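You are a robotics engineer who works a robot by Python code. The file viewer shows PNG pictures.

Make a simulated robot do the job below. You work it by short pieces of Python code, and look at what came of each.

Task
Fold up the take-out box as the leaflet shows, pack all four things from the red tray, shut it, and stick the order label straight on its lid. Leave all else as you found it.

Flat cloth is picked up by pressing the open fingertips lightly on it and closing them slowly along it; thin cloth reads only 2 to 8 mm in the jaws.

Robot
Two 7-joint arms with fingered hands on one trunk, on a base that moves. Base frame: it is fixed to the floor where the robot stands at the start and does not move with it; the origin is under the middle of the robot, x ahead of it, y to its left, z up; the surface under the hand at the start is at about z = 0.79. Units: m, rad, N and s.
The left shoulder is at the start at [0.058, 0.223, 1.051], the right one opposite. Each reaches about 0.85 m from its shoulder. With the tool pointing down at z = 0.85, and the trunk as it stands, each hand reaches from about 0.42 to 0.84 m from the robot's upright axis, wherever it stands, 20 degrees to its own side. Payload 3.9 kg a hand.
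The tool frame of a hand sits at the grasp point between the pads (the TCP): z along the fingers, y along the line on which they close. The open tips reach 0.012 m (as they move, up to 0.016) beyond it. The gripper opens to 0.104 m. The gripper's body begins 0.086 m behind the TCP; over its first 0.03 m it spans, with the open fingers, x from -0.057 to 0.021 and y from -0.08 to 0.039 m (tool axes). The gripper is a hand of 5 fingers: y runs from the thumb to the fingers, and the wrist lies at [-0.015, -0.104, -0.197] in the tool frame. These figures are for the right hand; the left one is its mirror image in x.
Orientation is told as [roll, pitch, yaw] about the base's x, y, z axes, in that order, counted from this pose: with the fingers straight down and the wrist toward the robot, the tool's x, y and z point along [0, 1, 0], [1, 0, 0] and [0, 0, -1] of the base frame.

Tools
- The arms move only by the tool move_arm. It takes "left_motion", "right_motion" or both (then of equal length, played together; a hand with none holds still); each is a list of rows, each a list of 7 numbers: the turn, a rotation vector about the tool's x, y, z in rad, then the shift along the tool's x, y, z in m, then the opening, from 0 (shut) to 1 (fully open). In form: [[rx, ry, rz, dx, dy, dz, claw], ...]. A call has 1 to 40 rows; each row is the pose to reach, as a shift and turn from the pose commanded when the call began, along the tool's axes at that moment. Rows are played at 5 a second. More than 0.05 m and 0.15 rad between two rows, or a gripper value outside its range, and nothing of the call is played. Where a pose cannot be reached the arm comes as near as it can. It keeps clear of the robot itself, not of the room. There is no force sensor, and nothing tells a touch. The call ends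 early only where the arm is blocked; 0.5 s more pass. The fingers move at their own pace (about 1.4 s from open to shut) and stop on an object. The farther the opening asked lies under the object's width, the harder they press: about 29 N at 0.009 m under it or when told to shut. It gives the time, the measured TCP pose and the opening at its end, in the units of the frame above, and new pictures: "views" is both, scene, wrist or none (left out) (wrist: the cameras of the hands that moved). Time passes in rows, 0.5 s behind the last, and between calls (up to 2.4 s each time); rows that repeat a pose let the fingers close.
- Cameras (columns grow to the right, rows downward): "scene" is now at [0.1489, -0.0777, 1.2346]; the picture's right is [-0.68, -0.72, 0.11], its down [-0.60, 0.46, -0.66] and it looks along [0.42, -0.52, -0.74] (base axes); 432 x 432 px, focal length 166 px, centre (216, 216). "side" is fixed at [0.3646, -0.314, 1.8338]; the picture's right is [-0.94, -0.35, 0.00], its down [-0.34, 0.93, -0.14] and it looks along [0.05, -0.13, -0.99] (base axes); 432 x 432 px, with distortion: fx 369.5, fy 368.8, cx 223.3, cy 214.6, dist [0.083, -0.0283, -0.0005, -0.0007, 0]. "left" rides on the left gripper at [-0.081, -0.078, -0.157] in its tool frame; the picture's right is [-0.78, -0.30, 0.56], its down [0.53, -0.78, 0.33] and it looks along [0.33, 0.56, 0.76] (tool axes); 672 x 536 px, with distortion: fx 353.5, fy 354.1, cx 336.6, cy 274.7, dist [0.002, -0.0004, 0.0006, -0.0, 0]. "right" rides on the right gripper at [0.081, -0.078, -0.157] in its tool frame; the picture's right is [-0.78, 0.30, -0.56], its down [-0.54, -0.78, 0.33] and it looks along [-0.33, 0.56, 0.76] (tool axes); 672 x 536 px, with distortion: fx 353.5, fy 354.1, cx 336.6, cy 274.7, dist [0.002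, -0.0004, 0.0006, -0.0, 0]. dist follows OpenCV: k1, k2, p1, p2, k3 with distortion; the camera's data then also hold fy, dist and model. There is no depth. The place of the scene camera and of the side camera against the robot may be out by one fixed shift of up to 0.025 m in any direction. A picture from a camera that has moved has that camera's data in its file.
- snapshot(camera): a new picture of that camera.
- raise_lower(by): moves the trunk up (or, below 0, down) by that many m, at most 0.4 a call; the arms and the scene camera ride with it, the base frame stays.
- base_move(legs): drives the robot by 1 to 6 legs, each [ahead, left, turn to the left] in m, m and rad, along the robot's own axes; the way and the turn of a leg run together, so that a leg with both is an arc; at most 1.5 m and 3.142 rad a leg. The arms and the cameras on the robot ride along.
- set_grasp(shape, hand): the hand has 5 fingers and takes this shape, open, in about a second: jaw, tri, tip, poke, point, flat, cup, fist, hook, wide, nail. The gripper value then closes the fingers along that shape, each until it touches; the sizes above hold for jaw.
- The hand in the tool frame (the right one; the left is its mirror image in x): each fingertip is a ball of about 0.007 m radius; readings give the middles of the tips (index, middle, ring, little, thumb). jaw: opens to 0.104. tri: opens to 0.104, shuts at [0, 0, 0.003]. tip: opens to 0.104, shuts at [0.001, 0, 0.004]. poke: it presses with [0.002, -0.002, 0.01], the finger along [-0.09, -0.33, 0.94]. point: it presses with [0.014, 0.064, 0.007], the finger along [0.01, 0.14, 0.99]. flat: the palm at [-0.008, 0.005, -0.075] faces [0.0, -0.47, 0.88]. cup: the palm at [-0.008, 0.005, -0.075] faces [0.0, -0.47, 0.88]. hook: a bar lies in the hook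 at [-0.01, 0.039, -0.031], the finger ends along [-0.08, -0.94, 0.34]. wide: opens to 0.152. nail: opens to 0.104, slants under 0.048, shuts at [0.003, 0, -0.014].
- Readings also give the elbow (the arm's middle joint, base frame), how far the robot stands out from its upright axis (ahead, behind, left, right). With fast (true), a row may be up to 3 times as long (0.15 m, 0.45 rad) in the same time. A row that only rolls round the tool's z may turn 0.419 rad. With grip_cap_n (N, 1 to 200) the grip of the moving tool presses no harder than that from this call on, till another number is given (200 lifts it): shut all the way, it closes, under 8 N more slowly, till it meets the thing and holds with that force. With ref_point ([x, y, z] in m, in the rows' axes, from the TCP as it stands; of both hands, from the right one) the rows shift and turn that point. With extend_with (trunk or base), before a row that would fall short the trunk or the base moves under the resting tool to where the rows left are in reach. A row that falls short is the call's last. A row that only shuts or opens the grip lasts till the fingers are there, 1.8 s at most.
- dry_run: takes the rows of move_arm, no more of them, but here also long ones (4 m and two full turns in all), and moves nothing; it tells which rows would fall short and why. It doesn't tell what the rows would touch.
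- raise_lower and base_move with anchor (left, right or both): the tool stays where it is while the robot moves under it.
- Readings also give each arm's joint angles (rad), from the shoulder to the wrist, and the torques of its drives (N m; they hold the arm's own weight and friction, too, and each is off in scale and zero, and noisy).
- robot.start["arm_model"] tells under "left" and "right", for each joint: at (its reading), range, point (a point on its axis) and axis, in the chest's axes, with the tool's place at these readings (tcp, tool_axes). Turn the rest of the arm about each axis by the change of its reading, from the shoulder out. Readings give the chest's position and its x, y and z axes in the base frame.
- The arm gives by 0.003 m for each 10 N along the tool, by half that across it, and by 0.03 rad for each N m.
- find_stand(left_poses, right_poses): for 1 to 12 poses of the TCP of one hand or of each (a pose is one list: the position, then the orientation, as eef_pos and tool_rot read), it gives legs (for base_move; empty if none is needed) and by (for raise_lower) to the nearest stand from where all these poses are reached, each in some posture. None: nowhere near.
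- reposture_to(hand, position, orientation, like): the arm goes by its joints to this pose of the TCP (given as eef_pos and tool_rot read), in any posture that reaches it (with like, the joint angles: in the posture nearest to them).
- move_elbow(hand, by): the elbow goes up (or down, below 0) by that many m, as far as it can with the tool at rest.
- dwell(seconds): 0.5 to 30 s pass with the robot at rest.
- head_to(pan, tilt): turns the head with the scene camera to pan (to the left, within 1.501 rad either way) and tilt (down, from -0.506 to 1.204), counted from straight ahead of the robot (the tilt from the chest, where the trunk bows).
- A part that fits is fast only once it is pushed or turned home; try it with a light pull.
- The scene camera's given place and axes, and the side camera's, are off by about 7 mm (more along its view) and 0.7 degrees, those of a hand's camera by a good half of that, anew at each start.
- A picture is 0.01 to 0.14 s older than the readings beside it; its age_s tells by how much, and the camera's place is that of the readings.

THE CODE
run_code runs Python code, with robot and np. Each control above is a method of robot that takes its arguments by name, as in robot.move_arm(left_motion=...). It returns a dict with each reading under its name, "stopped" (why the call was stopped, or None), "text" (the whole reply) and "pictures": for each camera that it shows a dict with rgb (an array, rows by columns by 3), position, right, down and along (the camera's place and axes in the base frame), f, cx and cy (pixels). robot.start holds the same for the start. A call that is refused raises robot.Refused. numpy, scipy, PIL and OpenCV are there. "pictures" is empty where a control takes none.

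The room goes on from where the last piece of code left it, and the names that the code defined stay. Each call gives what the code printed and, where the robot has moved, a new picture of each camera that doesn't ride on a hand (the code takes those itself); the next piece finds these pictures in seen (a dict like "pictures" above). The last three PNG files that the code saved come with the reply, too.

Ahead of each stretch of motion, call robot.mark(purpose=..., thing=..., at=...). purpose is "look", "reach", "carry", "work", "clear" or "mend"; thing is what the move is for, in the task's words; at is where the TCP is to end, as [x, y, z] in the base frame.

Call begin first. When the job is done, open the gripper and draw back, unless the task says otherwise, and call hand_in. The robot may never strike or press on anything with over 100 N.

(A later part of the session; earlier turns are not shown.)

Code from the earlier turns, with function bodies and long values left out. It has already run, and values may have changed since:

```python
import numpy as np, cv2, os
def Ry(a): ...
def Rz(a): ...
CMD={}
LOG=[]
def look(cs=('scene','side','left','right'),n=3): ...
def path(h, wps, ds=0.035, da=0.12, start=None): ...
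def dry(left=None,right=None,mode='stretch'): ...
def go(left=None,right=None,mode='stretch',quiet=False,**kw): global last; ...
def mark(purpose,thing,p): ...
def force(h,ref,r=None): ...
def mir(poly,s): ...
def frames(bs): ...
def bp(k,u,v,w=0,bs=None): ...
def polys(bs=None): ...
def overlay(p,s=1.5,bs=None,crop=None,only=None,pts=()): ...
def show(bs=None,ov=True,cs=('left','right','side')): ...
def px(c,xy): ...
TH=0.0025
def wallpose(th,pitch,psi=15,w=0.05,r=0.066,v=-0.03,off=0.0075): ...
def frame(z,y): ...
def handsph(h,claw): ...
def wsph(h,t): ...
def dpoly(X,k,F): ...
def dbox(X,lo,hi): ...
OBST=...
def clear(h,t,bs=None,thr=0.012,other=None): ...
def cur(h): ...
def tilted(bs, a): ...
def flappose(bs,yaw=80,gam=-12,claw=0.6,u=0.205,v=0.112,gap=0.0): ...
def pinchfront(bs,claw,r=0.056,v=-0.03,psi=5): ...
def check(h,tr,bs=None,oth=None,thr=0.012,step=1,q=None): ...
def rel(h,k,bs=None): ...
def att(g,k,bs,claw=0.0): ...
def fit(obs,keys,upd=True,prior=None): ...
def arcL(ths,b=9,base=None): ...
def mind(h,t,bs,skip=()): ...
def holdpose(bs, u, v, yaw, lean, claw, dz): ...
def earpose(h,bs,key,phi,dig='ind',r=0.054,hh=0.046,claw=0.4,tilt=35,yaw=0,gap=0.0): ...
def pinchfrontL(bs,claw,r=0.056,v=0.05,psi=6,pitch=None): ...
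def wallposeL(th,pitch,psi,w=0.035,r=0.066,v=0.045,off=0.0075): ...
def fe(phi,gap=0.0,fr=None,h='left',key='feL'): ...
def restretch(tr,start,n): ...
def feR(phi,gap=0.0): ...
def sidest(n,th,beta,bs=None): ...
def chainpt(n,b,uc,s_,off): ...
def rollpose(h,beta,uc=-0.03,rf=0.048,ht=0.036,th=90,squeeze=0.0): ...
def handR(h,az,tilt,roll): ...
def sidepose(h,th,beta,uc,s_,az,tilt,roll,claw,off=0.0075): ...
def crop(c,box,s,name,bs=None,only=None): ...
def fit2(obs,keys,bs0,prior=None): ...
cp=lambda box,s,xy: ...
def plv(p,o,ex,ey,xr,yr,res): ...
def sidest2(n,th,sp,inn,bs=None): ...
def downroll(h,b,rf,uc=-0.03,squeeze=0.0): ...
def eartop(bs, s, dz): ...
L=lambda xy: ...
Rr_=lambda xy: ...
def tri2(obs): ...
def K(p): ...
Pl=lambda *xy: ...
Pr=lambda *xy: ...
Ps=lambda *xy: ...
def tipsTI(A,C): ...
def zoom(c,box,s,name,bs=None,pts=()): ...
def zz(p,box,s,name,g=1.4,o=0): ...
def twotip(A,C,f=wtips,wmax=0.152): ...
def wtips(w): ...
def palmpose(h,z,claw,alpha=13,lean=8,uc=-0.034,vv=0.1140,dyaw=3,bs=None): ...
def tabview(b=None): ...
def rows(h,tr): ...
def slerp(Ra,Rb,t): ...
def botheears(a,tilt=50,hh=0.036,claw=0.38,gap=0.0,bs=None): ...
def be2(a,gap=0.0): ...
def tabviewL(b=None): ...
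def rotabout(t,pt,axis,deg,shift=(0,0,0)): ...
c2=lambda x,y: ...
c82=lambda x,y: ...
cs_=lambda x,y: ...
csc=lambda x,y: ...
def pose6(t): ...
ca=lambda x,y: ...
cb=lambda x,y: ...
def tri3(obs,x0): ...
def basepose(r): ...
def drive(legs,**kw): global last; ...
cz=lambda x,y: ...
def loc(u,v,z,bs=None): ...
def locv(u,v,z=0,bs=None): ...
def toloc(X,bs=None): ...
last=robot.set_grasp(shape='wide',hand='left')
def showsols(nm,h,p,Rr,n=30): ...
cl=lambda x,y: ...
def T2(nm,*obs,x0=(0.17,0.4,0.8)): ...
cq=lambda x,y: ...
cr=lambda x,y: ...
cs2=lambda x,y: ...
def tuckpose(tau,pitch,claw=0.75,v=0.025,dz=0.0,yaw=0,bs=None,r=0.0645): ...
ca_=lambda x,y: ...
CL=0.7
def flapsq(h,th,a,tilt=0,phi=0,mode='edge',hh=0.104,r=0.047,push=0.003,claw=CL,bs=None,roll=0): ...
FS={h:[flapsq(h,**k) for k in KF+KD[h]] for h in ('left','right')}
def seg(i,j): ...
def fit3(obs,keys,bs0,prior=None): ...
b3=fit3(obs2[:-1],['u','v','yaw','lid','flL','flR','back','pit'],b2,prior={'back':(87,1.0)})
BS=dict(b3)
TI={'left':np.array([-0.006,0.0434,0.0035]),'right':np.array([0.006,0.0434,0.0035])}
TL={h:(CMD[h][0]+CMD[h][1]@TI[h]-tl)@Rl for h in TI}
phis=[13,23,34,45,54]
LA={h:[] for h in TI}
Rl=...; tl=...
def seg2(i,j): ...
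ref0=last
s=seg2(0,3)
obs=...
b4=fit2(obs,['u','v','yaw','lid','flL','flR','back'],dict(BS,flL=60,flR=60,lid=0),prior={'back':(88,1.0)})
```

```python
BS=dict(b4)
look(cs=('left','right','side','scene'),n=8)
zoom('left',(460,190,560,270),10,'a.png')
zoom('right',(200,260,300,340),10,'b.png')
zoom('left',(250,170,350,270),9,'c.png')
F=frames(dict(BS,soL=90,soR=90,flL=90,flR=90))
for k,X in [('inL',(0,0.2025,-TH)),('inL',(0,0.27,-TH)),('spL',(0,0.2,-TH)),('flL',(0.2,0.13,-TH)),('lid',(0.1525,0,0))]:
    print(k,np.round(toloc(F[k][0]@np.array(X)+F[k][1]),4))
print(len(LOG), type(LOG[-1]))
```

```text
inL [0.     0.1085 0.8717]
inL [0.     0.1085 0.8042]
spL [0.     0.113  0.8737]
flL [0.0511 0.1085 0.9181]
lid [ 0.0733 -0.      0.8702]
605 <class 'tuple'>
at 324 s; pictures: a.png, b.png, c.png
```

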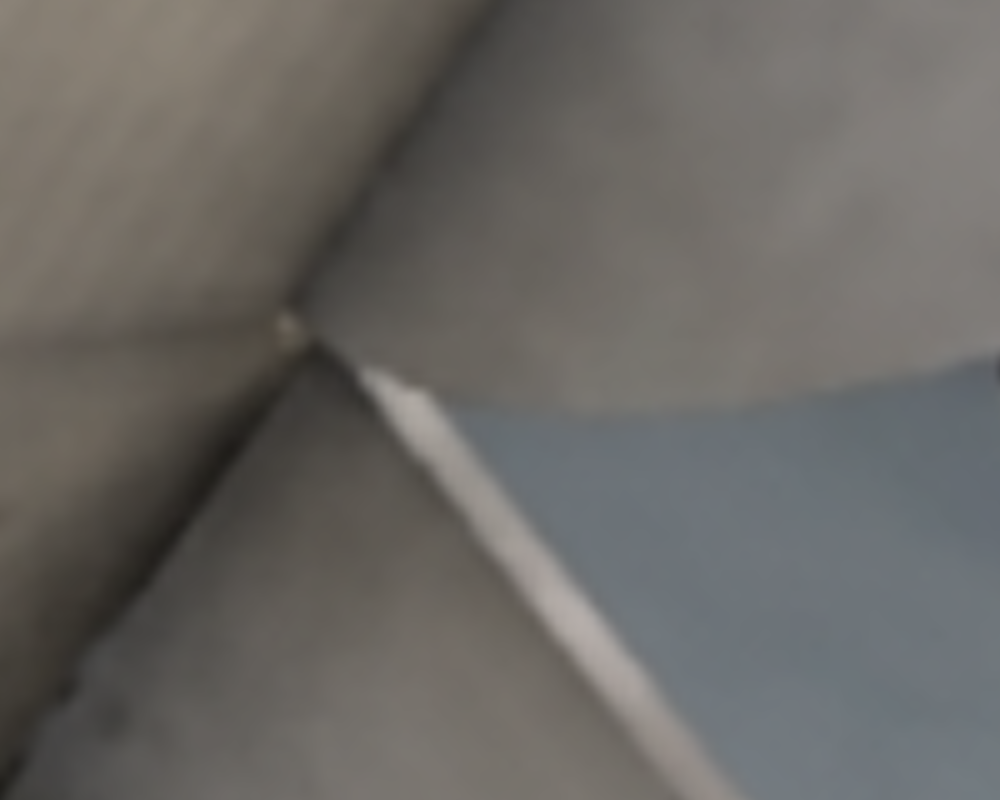

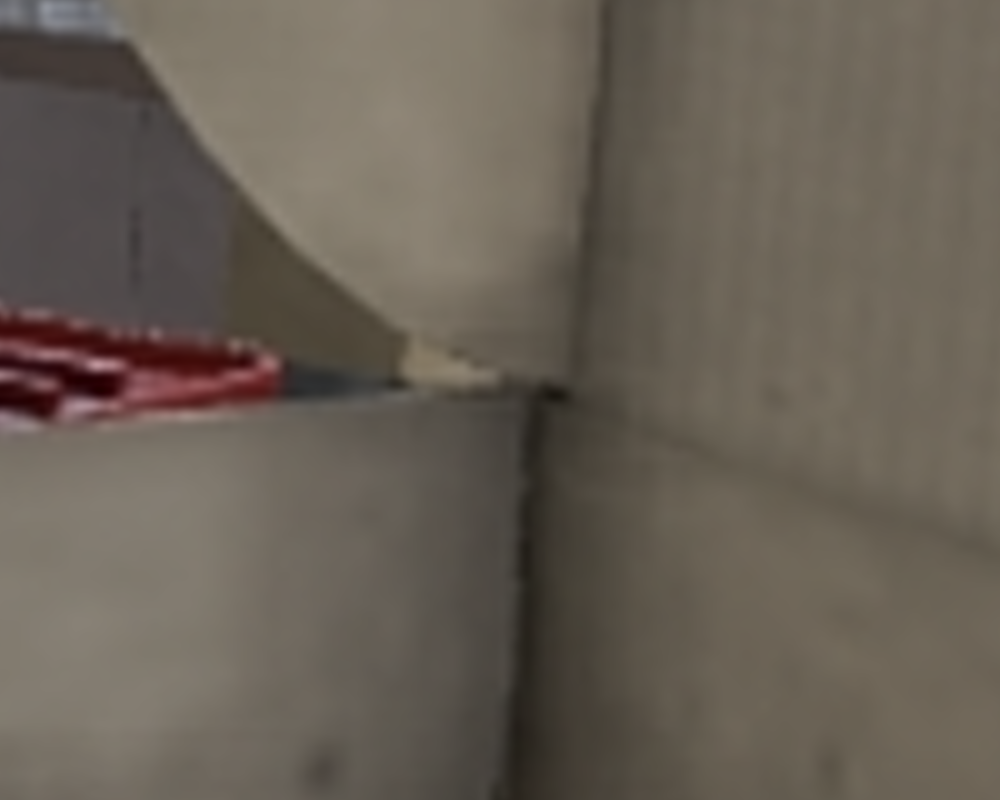

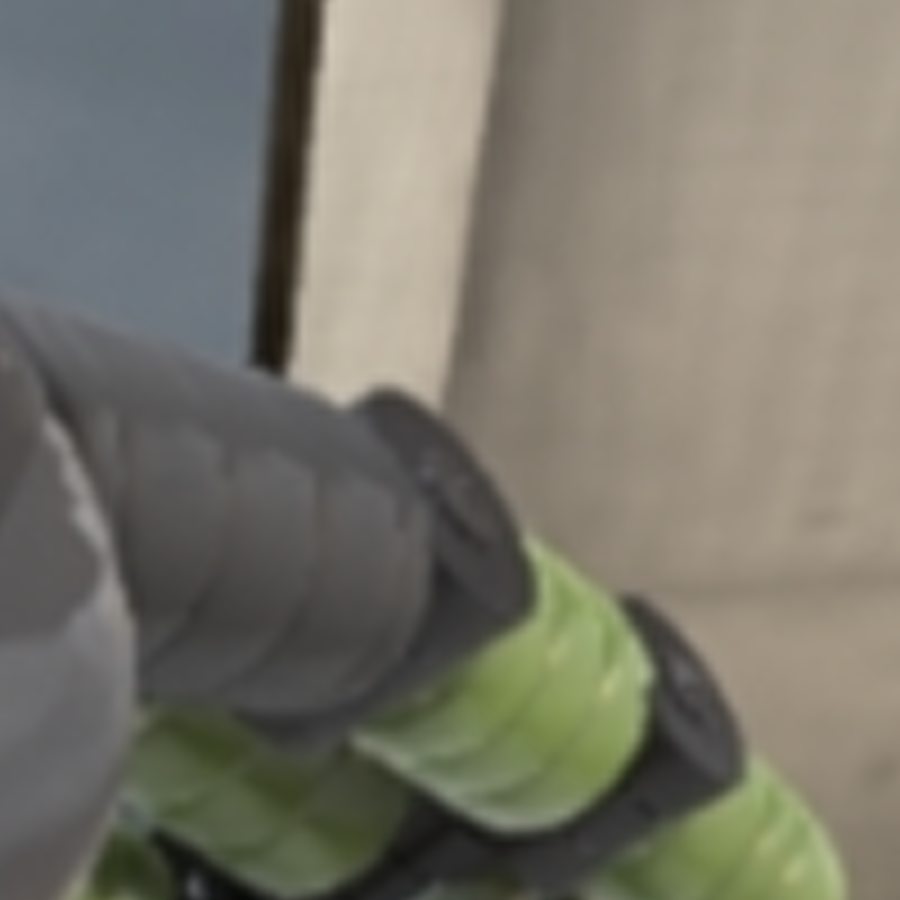

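```python
print(OBST)
S_,N=handsph('right',0.7)
for a,n in zip(S_,N): print(n,np.round(a,3))
```

```text
{'table': ([-0.124, -0.78, 0.74], [0.5, 0.75, 0.7895]), 'tray': ([0.062, 0.278, 0.79], [0.48, 0.52, 0.83]), 'printer': ([-0.085, -0.53, 0.79], [0.07, -0.4, 0.868]), 'rack': ([0.33, -0.7, 0.79], [0.6, -0.18, 1.35])}
ind1 [ 0.006  0.027 -0.074  0.01 ]
ind1 [ 0.006  0.033 -0.064  0.01 ]
ind1 [ 0.006  0.038 -0.054  0.009]
ind1 [ 0.006  0.044 -0.044  0.009]
ind1 [ 0.006  0.05  -0.034  0.008]
ind2 [ 0.006  0.05  -0.034  0.008]
ind2 [ 0.006  0.049 -0.022  0.008]
ind2 [ 0.006  0.049 -0.01   0.008]
indT [ 0.006  0.049 -0.01   0.008]
indT [ 0.006  0.046 -0.003  0.007]
indT [0.006 0.043 0.004 0.007]
palm [ 0.006  0.021 -0.083  0.016]
palm [ 0.005  0.009 -0.09   0.017]
palm [ 0.003 -0.003 -0.097  0.018]
palm [ 0.002 -0.016 -0.104  0.019]
palm [ 0.001 -0.028 -0.111  0.02 ]
palm [-0.001 -0.04  -0.118  0.021]
mid1 [-0.011  0.027 -0.079  0.01 ]
mid1 [-0.011  0.033 -0.068  0.01 ]
mid1 [-0.011  0.04  -0.056  0.009]
mid1 [-0.011  0.046 -0.045  0.009]
mid1 [-0.011  0.053 -0.034  0.008]
mid2 [-0.011  0.053 -0.034  0.008]
mid2 [-0.011  0.051 -0.022  0.008]
mid2 [-0.011  0.049 -0.009  0.008]
midT [-0.011  0.049 -0.009  0.008]
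midT [-0.011  0.046 -0.003  0.007]
midT [-0.011  0.043  0.004  0.007]
palm [-0.011  0.021 -0.083  0.016]
palm [-0.011  0.009 -0.09   0.017]
palm [-0.012 -0.003 -0.097  0.018]
palm [-0.012 -0.016 -0.104  0.019]
palm [-0.012 -0.028 -0.111  0.02 ]
palm [-0.013 -0.04  -0.118  0.021]
ring1 [-0.028  0.027 -0.076  0.01 ]
ring1 [-0.028  0.033 -0.066  0.01 ]
ring1 [-0.028  0.038 -0.056  0.009]
ring1 [-0.028  0.044 -0.046  0.009]
ring1 [-0.028  0.05  -0.036  0.008]
ring2 [-0.028  0.05  -0.036  0.008]
ring2 [-0.028  0.049 -0.024  0.008]
ring2 [-0.028  0.049 -0.013  0.008]
ringT [-0.028  0.049 -0.013  0.008]
ringT [-0.028  0.046 -0.006  0.007]
ringT [-0.028  0.043  0.     0.007]
palm [-0.028  0.021 -0.083  0.016]
palm [-0.027  0.009 -0.09   0.017]
palm [-0.027 -0.003 -0.097  0.018]
palm [-0.026 -0.016 -0.104  0.019]
palm [-0.025 -0.028 -0.111  0.02 ]
palm [-0.025 -0.04  -0.118  0.021]
lit1 [-0.043  0.027 -0.072  0.01 ]
lit1 [-0.043  0.033 -0.065  0.01 ]
lit1 [-0.043  0.038 -0.058  0.009]
lit1 [-0.043  0.044 -0.051  0.009]
lit1 [-0.043  0.05  -0.044  0.008]
lit2 [-0.043  0.05  -0.044  0.008]
lit2 [-0.043  0.05  -0.036  0.008]
lit2 [-0.043  0.051 -0.027  0.008]
litT [-0.043  0.051 -0.027  0.008]
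litT [-0.043  0.048 -0.02   0.007]
litT [-0.043  0.045 -0.014  0.007]
palm [-0.043  0.021 -0.083  0.016]
palm [-0.041  0.009 -0.09   0.017]
palm [-0.04  -0.003 -0.097  0.018]
palm [-0.038 -0.016 -0.104  0.019]
palm [-0.037 -0.028 -0.111  0.02 ]
palm [-0.035 -0.04  -0.118  0.021]
th1 [ 0.006 -0.027 -0.09   0.015]
th1 [ 0.005 -0.031 -0.078  0.014]
th1 [ 0.005 -0.035 -0.067  0.014]
th1 [ 0.004 -0.039 -0.055  0.013]
th2 [ 0.004 -0.039 -0.055  0.011]
th2 [ 0.003 -0.04  -0.046  0.01 ]
th2 [ 0.002 -0.04  -0.036  0.01 ]
th2 [ 0.002 -0.041 -0.027  0.009]
th2 [ 0.001 -0.042 -0.018  0.009]
thT [ 0.001 -0.042 -0.018  0.008]
thT [ 0.001 -0.043 -0.011  0.008]
thT [ 0.    -0.044 -0.004  0.008]
thT [ 0.    -0.044  0.003  0.007]
wrist [-0.015 -0.06  -0.138  0.034]
wrist [-0.015 -0.075 -0.158  0.04 ]
wrist [-0.015 -0.089 -0.177  0.046]
wrist [-0.015 -0.104 -0.197  0.052]
cam [ 0.02  -0.078 -0.16   0.008]
cam [ 0.037 -0.078 -0.16   0.008]
cam [ 0.053 -0.078 -0.16   0.008]
cam [ 0.07  -0.078 -0.16   0.008]
cam [ 0.083 -0.082 -0.162  0.022]
at 324 s; pictures: none, as the robot has not moved
```

```python
def bsphi(ph,**kw):
    return dict(BS,lid=90+ph-BS['back'],**kw)
def tippair(h,T,I,zh):
    sg=1 if h=='left' else -1
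    D=np.linalg.norm(I-T); ty=(np.sqrt(D*D-0.006**2)-0.001)/2
    t0=np.array([0,-ty-0.001,0.003]); i0=np.array([-sg*0.006,ty,0.0035])
    Ra=frame2(i0-t0,[0,0,1]); Rb=frame2(I-T,zh); Rr=Rb@Ra.T
    return (T-Rr@t0,Rr,(2*ty-0.014)/0.104)
def frame2(y,z):
    y=np.array(y,float);y/=np.linalg.norm(y);z=np.array(z,float);z-=y*(y@z);z/=np.linalg.norm(z);return np.array([np.cross(y,z),y,z]).T
def cornerR(ph,th,hht=0.088,rt=0.042,hhi=0.122,vi=-0.084,gap=0.0,zh=(-0.05,0.86,-0.5)):
    b=bsphi(ph,flL=th,flR=th)
    T=bp('flR',0.1525+hht,-(0.1065+rt),-TH-0.0075,b); I=bp('lid',0.1525+hhi,vi,-TH-0.007-gap,b)
    return tippair('right',T,I,Rz(b['yaw'])@Ry(-ph)@np.array(zh)),b
RLf=CMD['left'][1]
def tipL(ph,th,hh=0.098,r=0.043,Rr=None):
    Rr=RLf if Rr is None else Rr
    b=bsphi(ph,flL=th,flR=th); I=bp('flL',0.1525+hh,0.1065+r,-TH-0.0065,b)
    return (I-Rr@TI['left'],Rr,CL),b
print(Ry(-40)@np.array([0,0,1.]))
PH=[0,7,15,23,31,40]
CR=[cornerR(p,100) for p in PH]; CLf=[tipL(p,100) for p in PH]
for a,b in CR: print(np.round(toloc(a[0]),3),'z',np.round(a[1][:,2]@Rz(BS['yaw']),2),'y',np.round(a[1][:,1]@Rz(BS['yaw']),2),round(a[2],2))
check('right',[a for a,b in CR],[b for a,b in CR],thr=0.01)
check('left',[a for a,b in CLf],[b for a,b in CLf],thr=0.01)
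```

```text
[-0.64278761  0.          0.76604444]
[ 0.059 -0.1    0.975] z [-0.06  0.86 -0.51] y [0.83 0.33 0.45] 0.5
[ 0.046 -0.1    0.972] z [ 0.    0.86 -0.51] y [0.77 0.33 0.55] 0.5
[ 0.032 -0.1    0.967] z [ 0.07  0.86 -0.51] y [0.69 0.33 0.65] 0.5
[ 0.019 -0.1    0.961] z [ 0.14  0.86 -0.49] y [0.59 0.33 0.74] 0.5
[ 0.007 -0.1    0.952] z [ 0.21  0.86 -0.47] y [0.48 0.33 0.81] 0.5
[-0.005 -0.1    0.941] z [ 0.28  0.86 -0.43] y [0.35 0.33 0.88] 0.5
  0 [ 0.012 -0.132  0.975]  lid:indT 0,ind2 7,midT 9; flR:thT 1
  1 [ 0.    -0.127  0.972]  lid:indT 0,ind2 7,midT 9; flR:thT 0
  2 [-0.012 -0.121  0.967]  lid:indT 0,ind2 7,midT 9; flR:thT 0
  3 [-0.024 -0.115  0.961]  lid:indT 0,ind2 7,midT 9; flR:thT 0
  4 [-0.035 -0.11   0.952]  lid:indT 0,ind2 7,midT 9; flR:thT 1
  5 [-0.046 -0.104  0.941]  lid:indT 0,ind2 7,midT 9; flR:thT 1
  q end [ 0.99  1.04 -1.51  1.83  0.8   0.59  0.52]
  0 [0.041 0.092 0.966]  flL:indT 0,ind2 8
  1 [0.03  0.097 0.96 ]  flL:indT 0,ind2 8
  2 [0.019 0.102 0.951]  flL:indT 0,ind2 7
  3 [0.009 0.107 0.941]  flL:indT 0,ind2 7
  4 [0.001 0.111 0.93 ]  flL:indT 0,ind2 7
  5 [-0.007  0.115  0.915]  flL:indT 0,ind2 7
  q end [ 1.19  1.22 -1.51  2.19  0.91 -0.39  1.47]
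at 324 s; pictures: none, as the robot has not moved
```

```python
g0,_=cornerR(-1,76,gap=0.004); g1,_=cornerR(-1,84,gap=0.001); g2,_=cornerR(0,100)
pR,RR=CMD['right']
wr=[(pR+locv(0.012,-0.036,0.022),slerp(RR,g0[1],0.3) if False else RR,0.7,2),(g0[0]-0.045*g0[1][:,2]+locv(-0.004,0,-0.004),g0[1],0.8,4),(g0[0]-0.012*g0[1][:,2],g0[1],0.68,2),(*g0,1),(*g1,2),(*g2,3)]
l0,_=tipL(-1,56,r=0.047); l1,_=tipL(-1,82); l2,_=tipL(0,100)
pL,RL_=CMD['left']
wl=[(pL+locv(0.004,0.042,0.012),RL_,CL,2),(l0[0]+locv(-0.008,0.02,0),RL_,CL,4),(l0[0]+locv(0,0.006,0),RL_,CL,2),(*tipL(-1,64)[0],1),(*l1,2),(*l2,3)]
tR=path('right',wr); tL=path('left',wl); print(len(tR),len(tL))
check('right',tR[:9],BS,thr=0.012); check('left',tL[:9],BS,thr=0.012)
dry(tL,tR)
```

```text
14 14
  0 [-0.089 -0.134  0.912]  flR:midT 8,indT 10
  3 [-0.044 -0.165  0.961]  flR:indT 9
  4 [-0.02 -0.17  0.98]  lid:indT 6; flR:indT 5
  7 [ 0.012 -0.152  0.983]  lid:indT 11
  8 [ 0.014 -0.143  0.976]  lid:indT 4,ind2 11; flR:thT 3
  q end [ 1.71  0.86 -2.05  1.51  0.26  0.58  1.98]
  3 [0.045 0.144 0.955]  flL:indT 11
  7 [0.068 0.121 0.967]  flL:indT 11
  8 [0.061 0.11  0.967]  flL:indT -1,midT 9,ind2 10
  q end [ 1.41  1.16 -1.53  1.99  1.45 -0.45  1.04]
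14 rows: every row is in reach
left fingertips at the last pose, as now bent (base frame): [[0.588, -0.212, 0.968], [0.597, -0.204, 0.955], [0.607, -0.195, 0.946], [0.623, -0.181, 0.944], [0.53, -0.147, 0.964]]
right fingertips at the last pose, as now bent (base frame): [[0.496, -0.388, 0.997], [0.498, -0.399, 0.985], [0.498, -0.414, 0.975], [0.492, -0.432, 0.972], [0.425, -0.36, 0.954]]
at 324 s; pictures: scene, side
```

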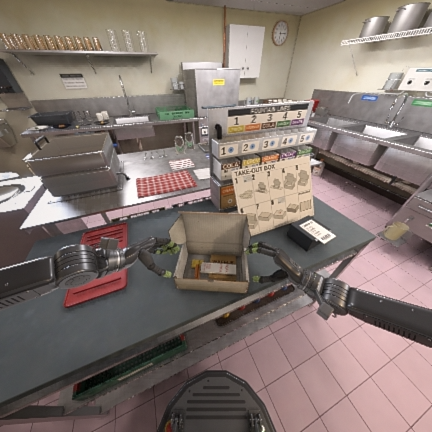

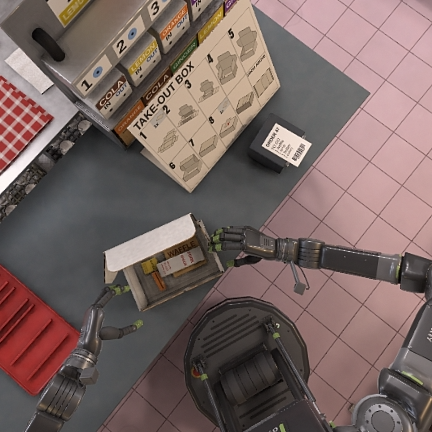

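```python
wr[0]=(pR+locv(0.010,-0.044,0.024),RR,0.7,2); wr[1]=(g0[0]-0.056*g0[1][:,2]+locv(-0.002,0,-0.008),g0[1],0.8,4)
tR=path('right',wr); tL=path('left',wl); print(len(tR),len(tL))
check('right',tR[:9],BS,thr=0.012)
mark('mend','lid side flaps',g2[0])
go(tL,tR)
look(n=1); look(n=3)
show(bsphi(0,flL=100,flR=100),True)
```

```text
14 14
  0 [-0.092 -0.137  0.913]  flR:midT 12
  7 [ 0.012 -0.152  0.983]  lid:indT 11
  8 [ 0.014 -0.143  0.976]  lid:indT 4,ind2 11; flR:thT 3
  q end [ 1.69  0.87 -2.03  1.51  0.23  0.57  2.01]
t 327.0 stopped None
left pos [0.0424 0.0915 0.966 ] err [ 1.8 -0.  -0.1] rot err [0.2 0.1 0.2] w 0.0742 elbow [-0.08  0.56  1.13] 
    q [1.445, 1.134, -1.593, 2.047, 1.257, -0.443, 1.264] tau [11.14, -0.82, 7.36, 2.9, -0.33, 1.19, -0.15]
right pos [ 0.0109 -0.1339  0.9745] err [-0.6 -1.5 -0.4] rot err [-0.1  0.1  0.1] w 0.0577 elbow [-0.42 -0.38  1.11] 
    q [1.41, 0.976, -1.716, 1.688, 0.339, 0.319, 1.841] tau [14.66, 0.42, 5.98, 0.69, 0.21, 1.17, 0.03]
at 328 s; pictures: scene, side, a.png, b.png, c.png
```

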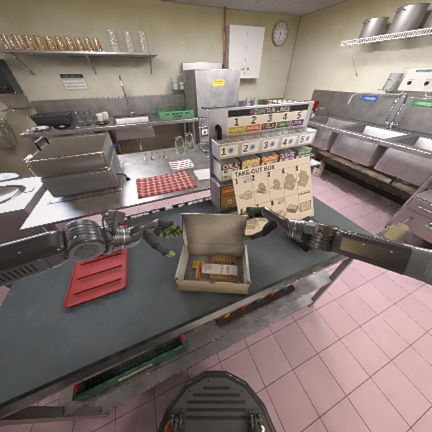

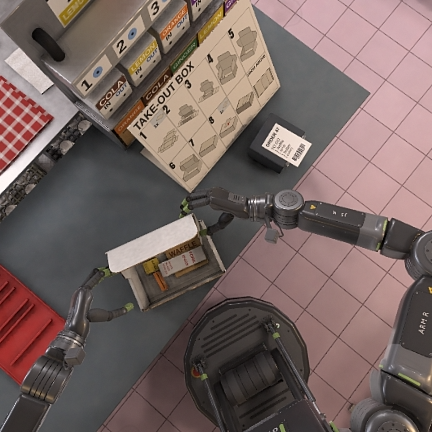

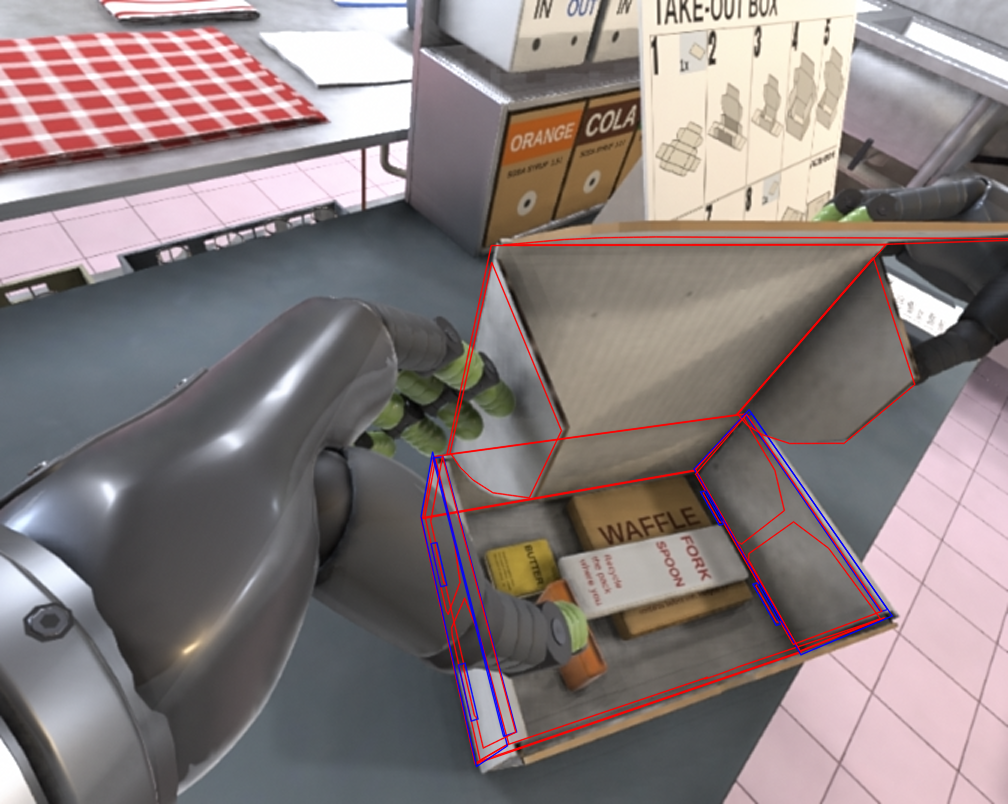

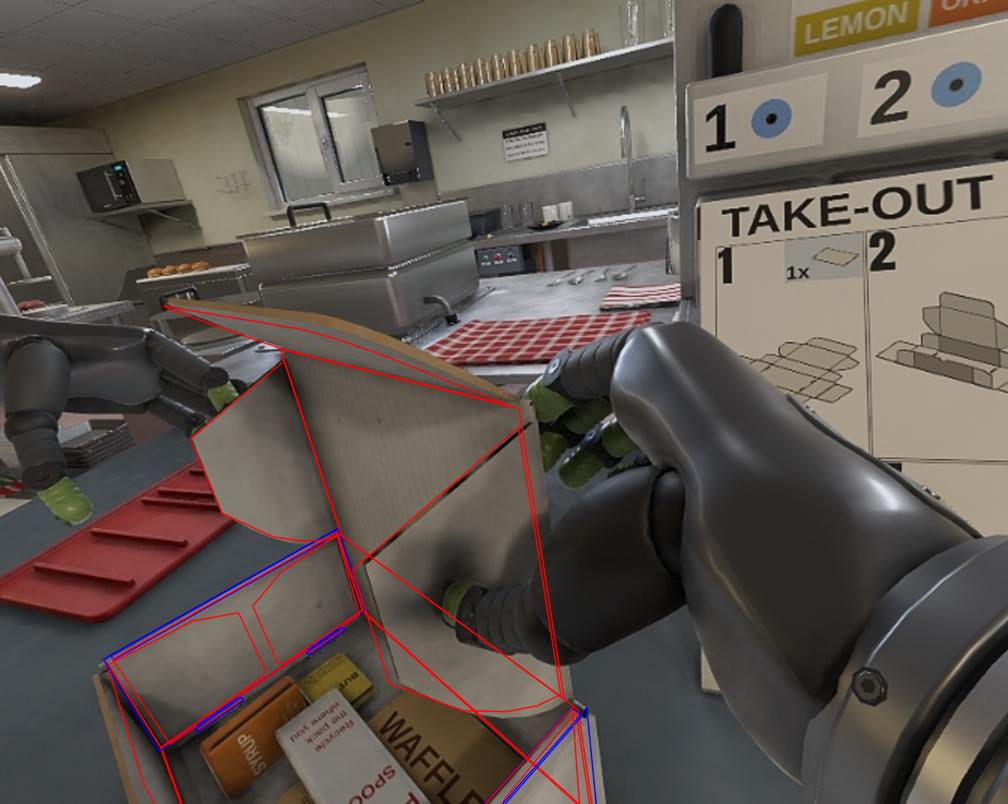

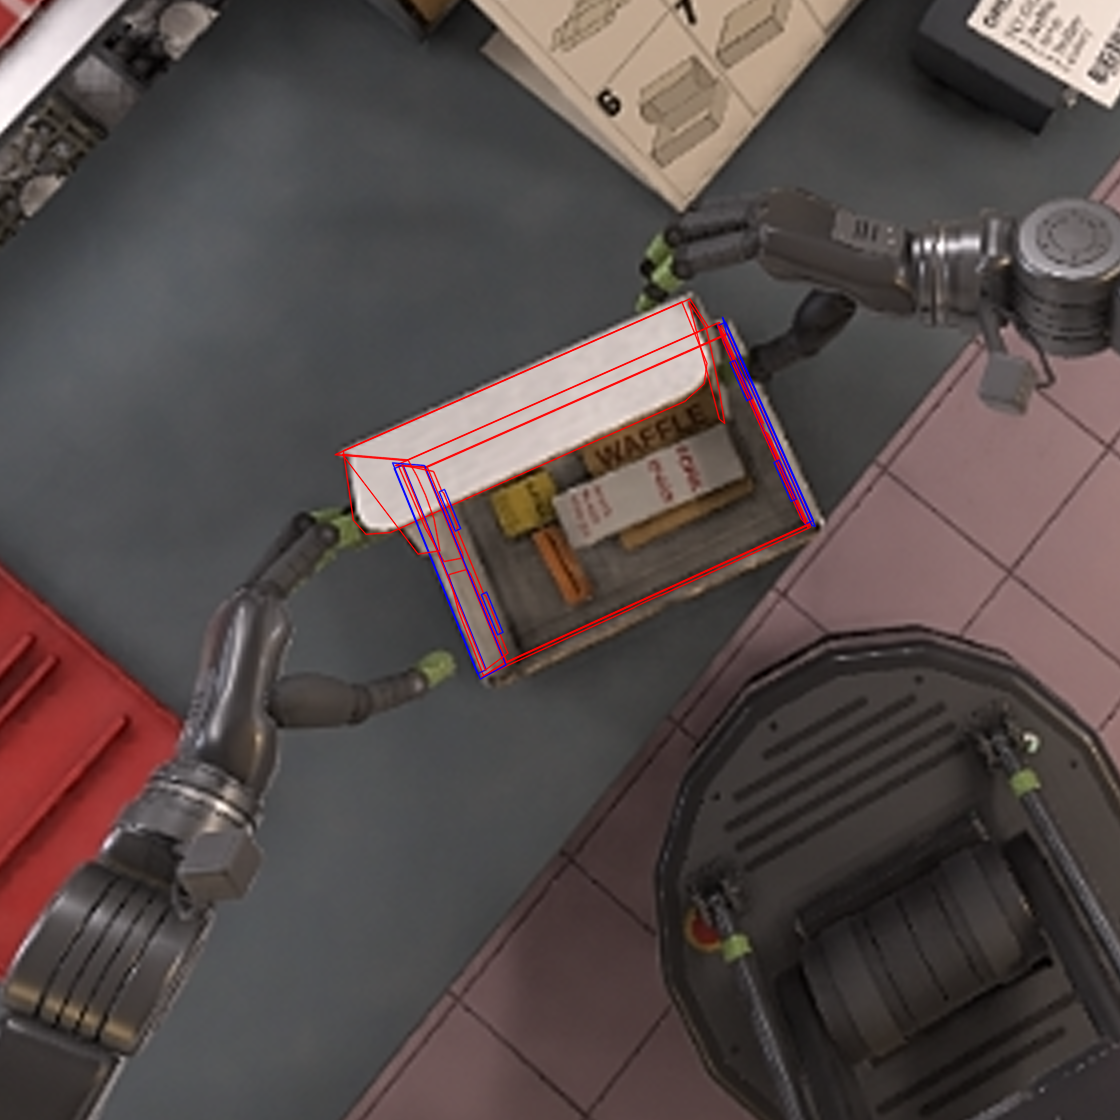

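```python
mark('work','lid of the take-out box',CR[-1][0][0])
CR=[cornerR(p,100,hhi=0.122-0.004*p/40,hht=0.088-0.004*p/40) for p in PH]; CLf=[tipL(p,100,hh=0.098-0.003*p/40) for p in PH]
go(path('left',[(*a,2) for a,b in CLf[1:3]]),path('right',[(*a,2) for a,b in CR[1:3]]))
look(n=1); look(n=3)
show(CR[2][1],True)
```

```text
t 329.5 stopped None
left pos [0.0196 0.1009 0.9509] err [ 0.2 -1.   0.6] rot err [ 0.1  0.  -0. ] w 0.0723 elbow [-0.1   0.57  1.12] 
    q [1.381, 1.182, -1.587, 2.122, 1.131, -0.422, 1.347] tau [10.68, 1.24, 6.41, 2.43, -0.26, 0.97, -0.23]
right pos [-0.0123 -0.1225  0.9669] err [-0.3 -1.7  0.8] rot err [ 0.2 -0.   0.1] w 0.0511 elbow [-0.45 -0.37  1.06] 
    q [1.075, 1.023, -1.388, 1.787, 0.363, 0.312, 1.443] tau [12.72, 3.91, 5.27, 1.63, 0.13, 1.33, -0.01]
at 330 s; pictures: scene, side, a.png, b.png, c.png
```

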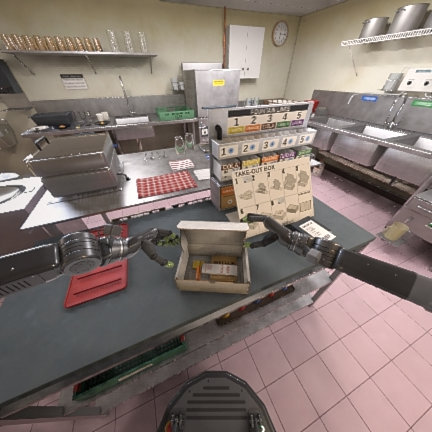

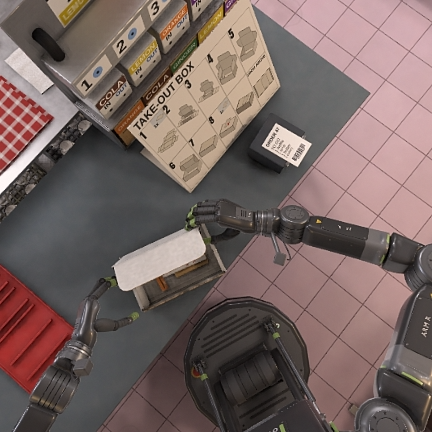

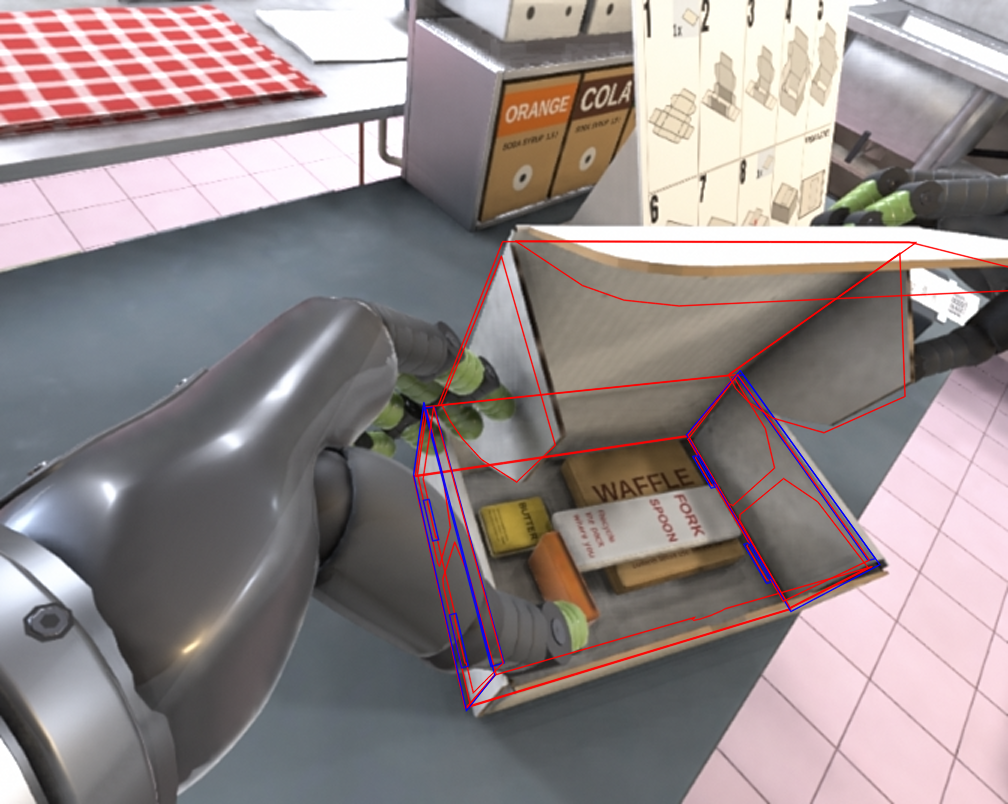

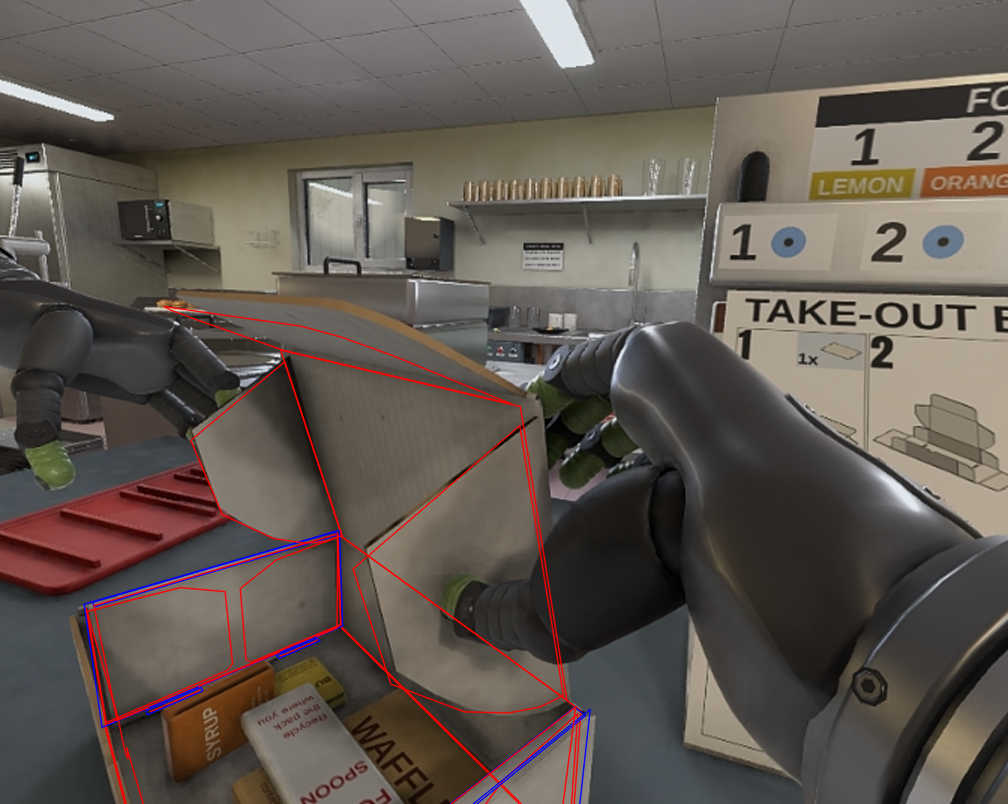

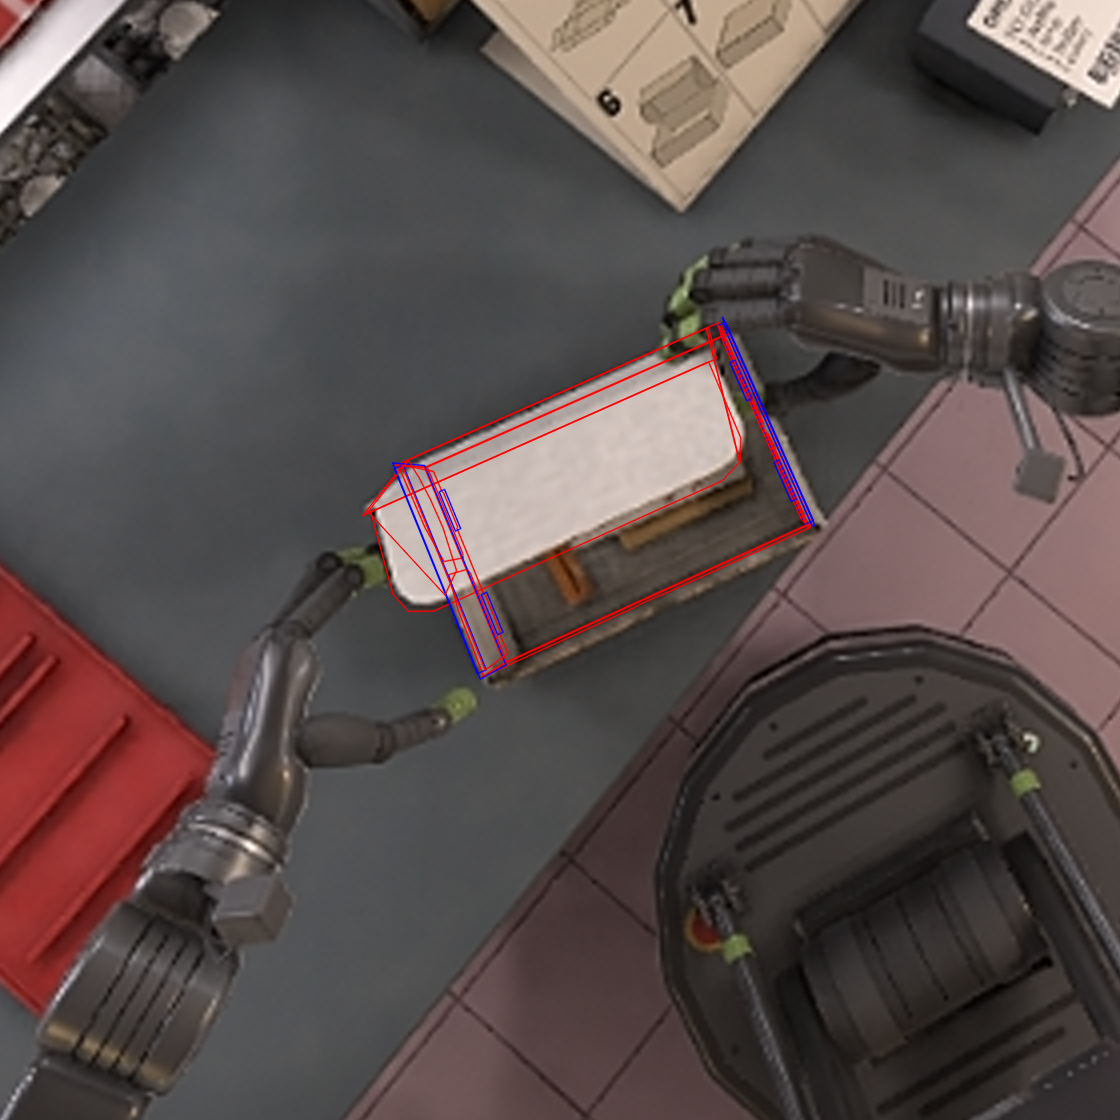

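```python
CR=[cornerR(p,99,hhi=0.122-0.004*p/40,hht=0.088-0.004*p/40) for p in PH+[44]]; CLf=[tipL(p,98,hh=0.098-0.003*p/40) for p in PH+[44]]
go(path('left',[(*a,2) for a,b in CLf[3:6]]+[(*CLf[6][0],1)]),path('right',[(*a,2) for a,b in CR[3:6]]+[(*CR[6][0],1)]))
look(n=1); look(n=3)
show(CR[6][1],True)
```

```text
t 331.5 stopped None
left pos [-0.0064  0.1159  0.9071] err [ 0.4 -0.5  1.3] rot err [0.1 0.  0.1] w 0.0712 elbow [-0.11  0.59  1.1 ] 
    q [1.201, 1.22, -1.559, 2.169, 0.871, -0.358, 1.487] tau [8.78, 2.65, 6.09, 3.69, -0.42, 0.97, -0.17]
right pos [-0.0477 -0.1043  0.9353] err [-0.3 -0.4  3.1] rot err [ 0.3 -0.1 -0.2] w 0.0519 elbow [-0.49 -0.35  0.99] 
    q [0.6, 0.963, -1.012, 1.801, 0.318, 0.517, 0.81] tau [10.25, 7.52, 4.18, 1.91, 0.04, 0.84, 0.0]
at 331 s; pictures: scene, side, a.png, b.png, c.png
```

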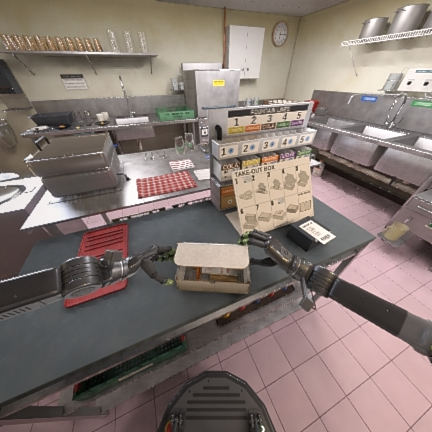

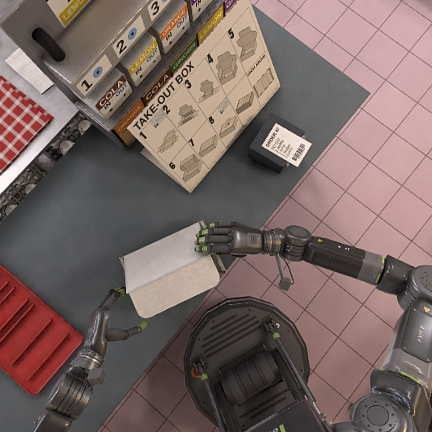

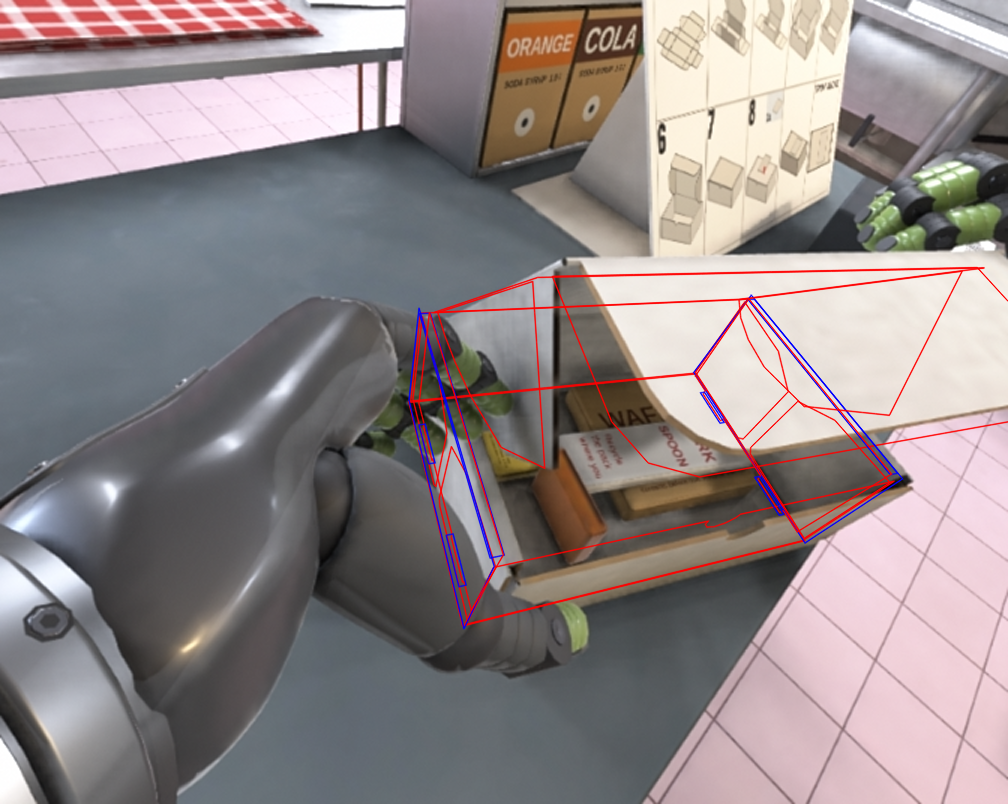

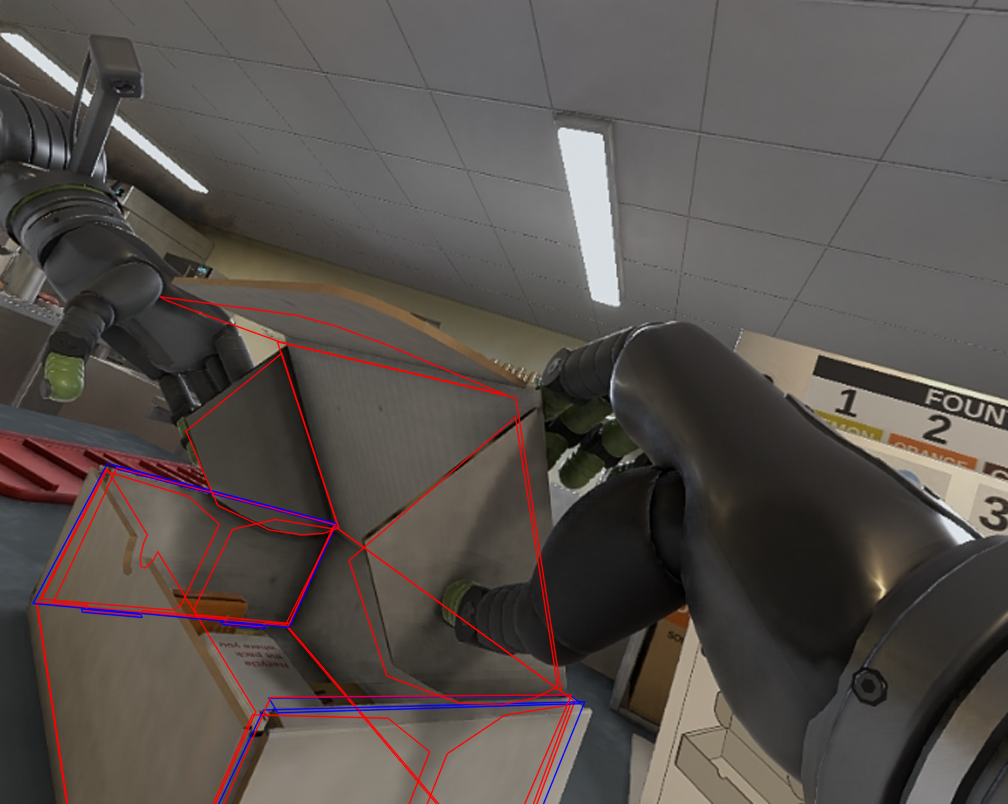

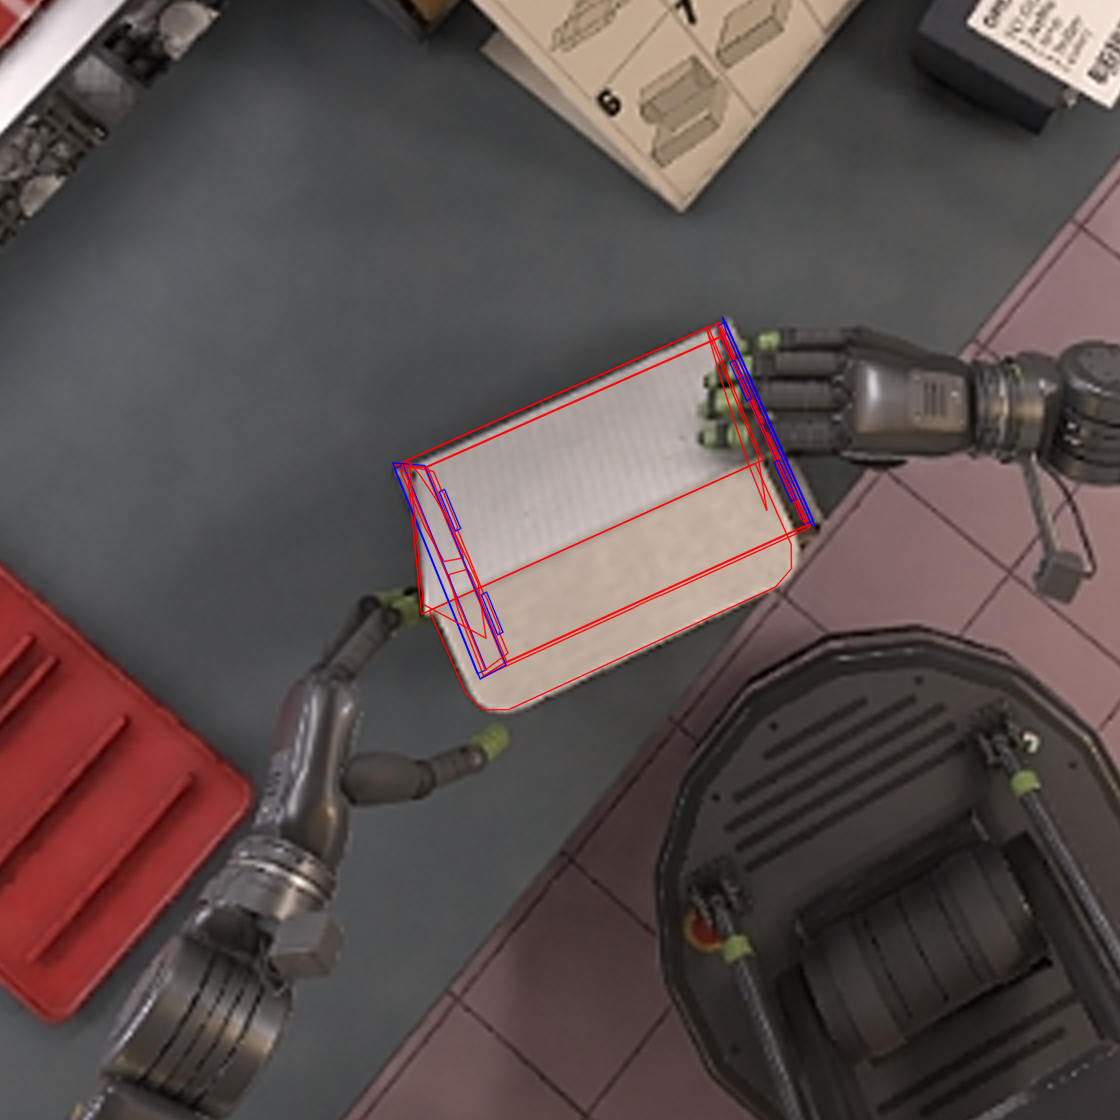

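```python
show(BS,False)
```

```text
at 331 s; pictures: a.png, b.png, c.png
```

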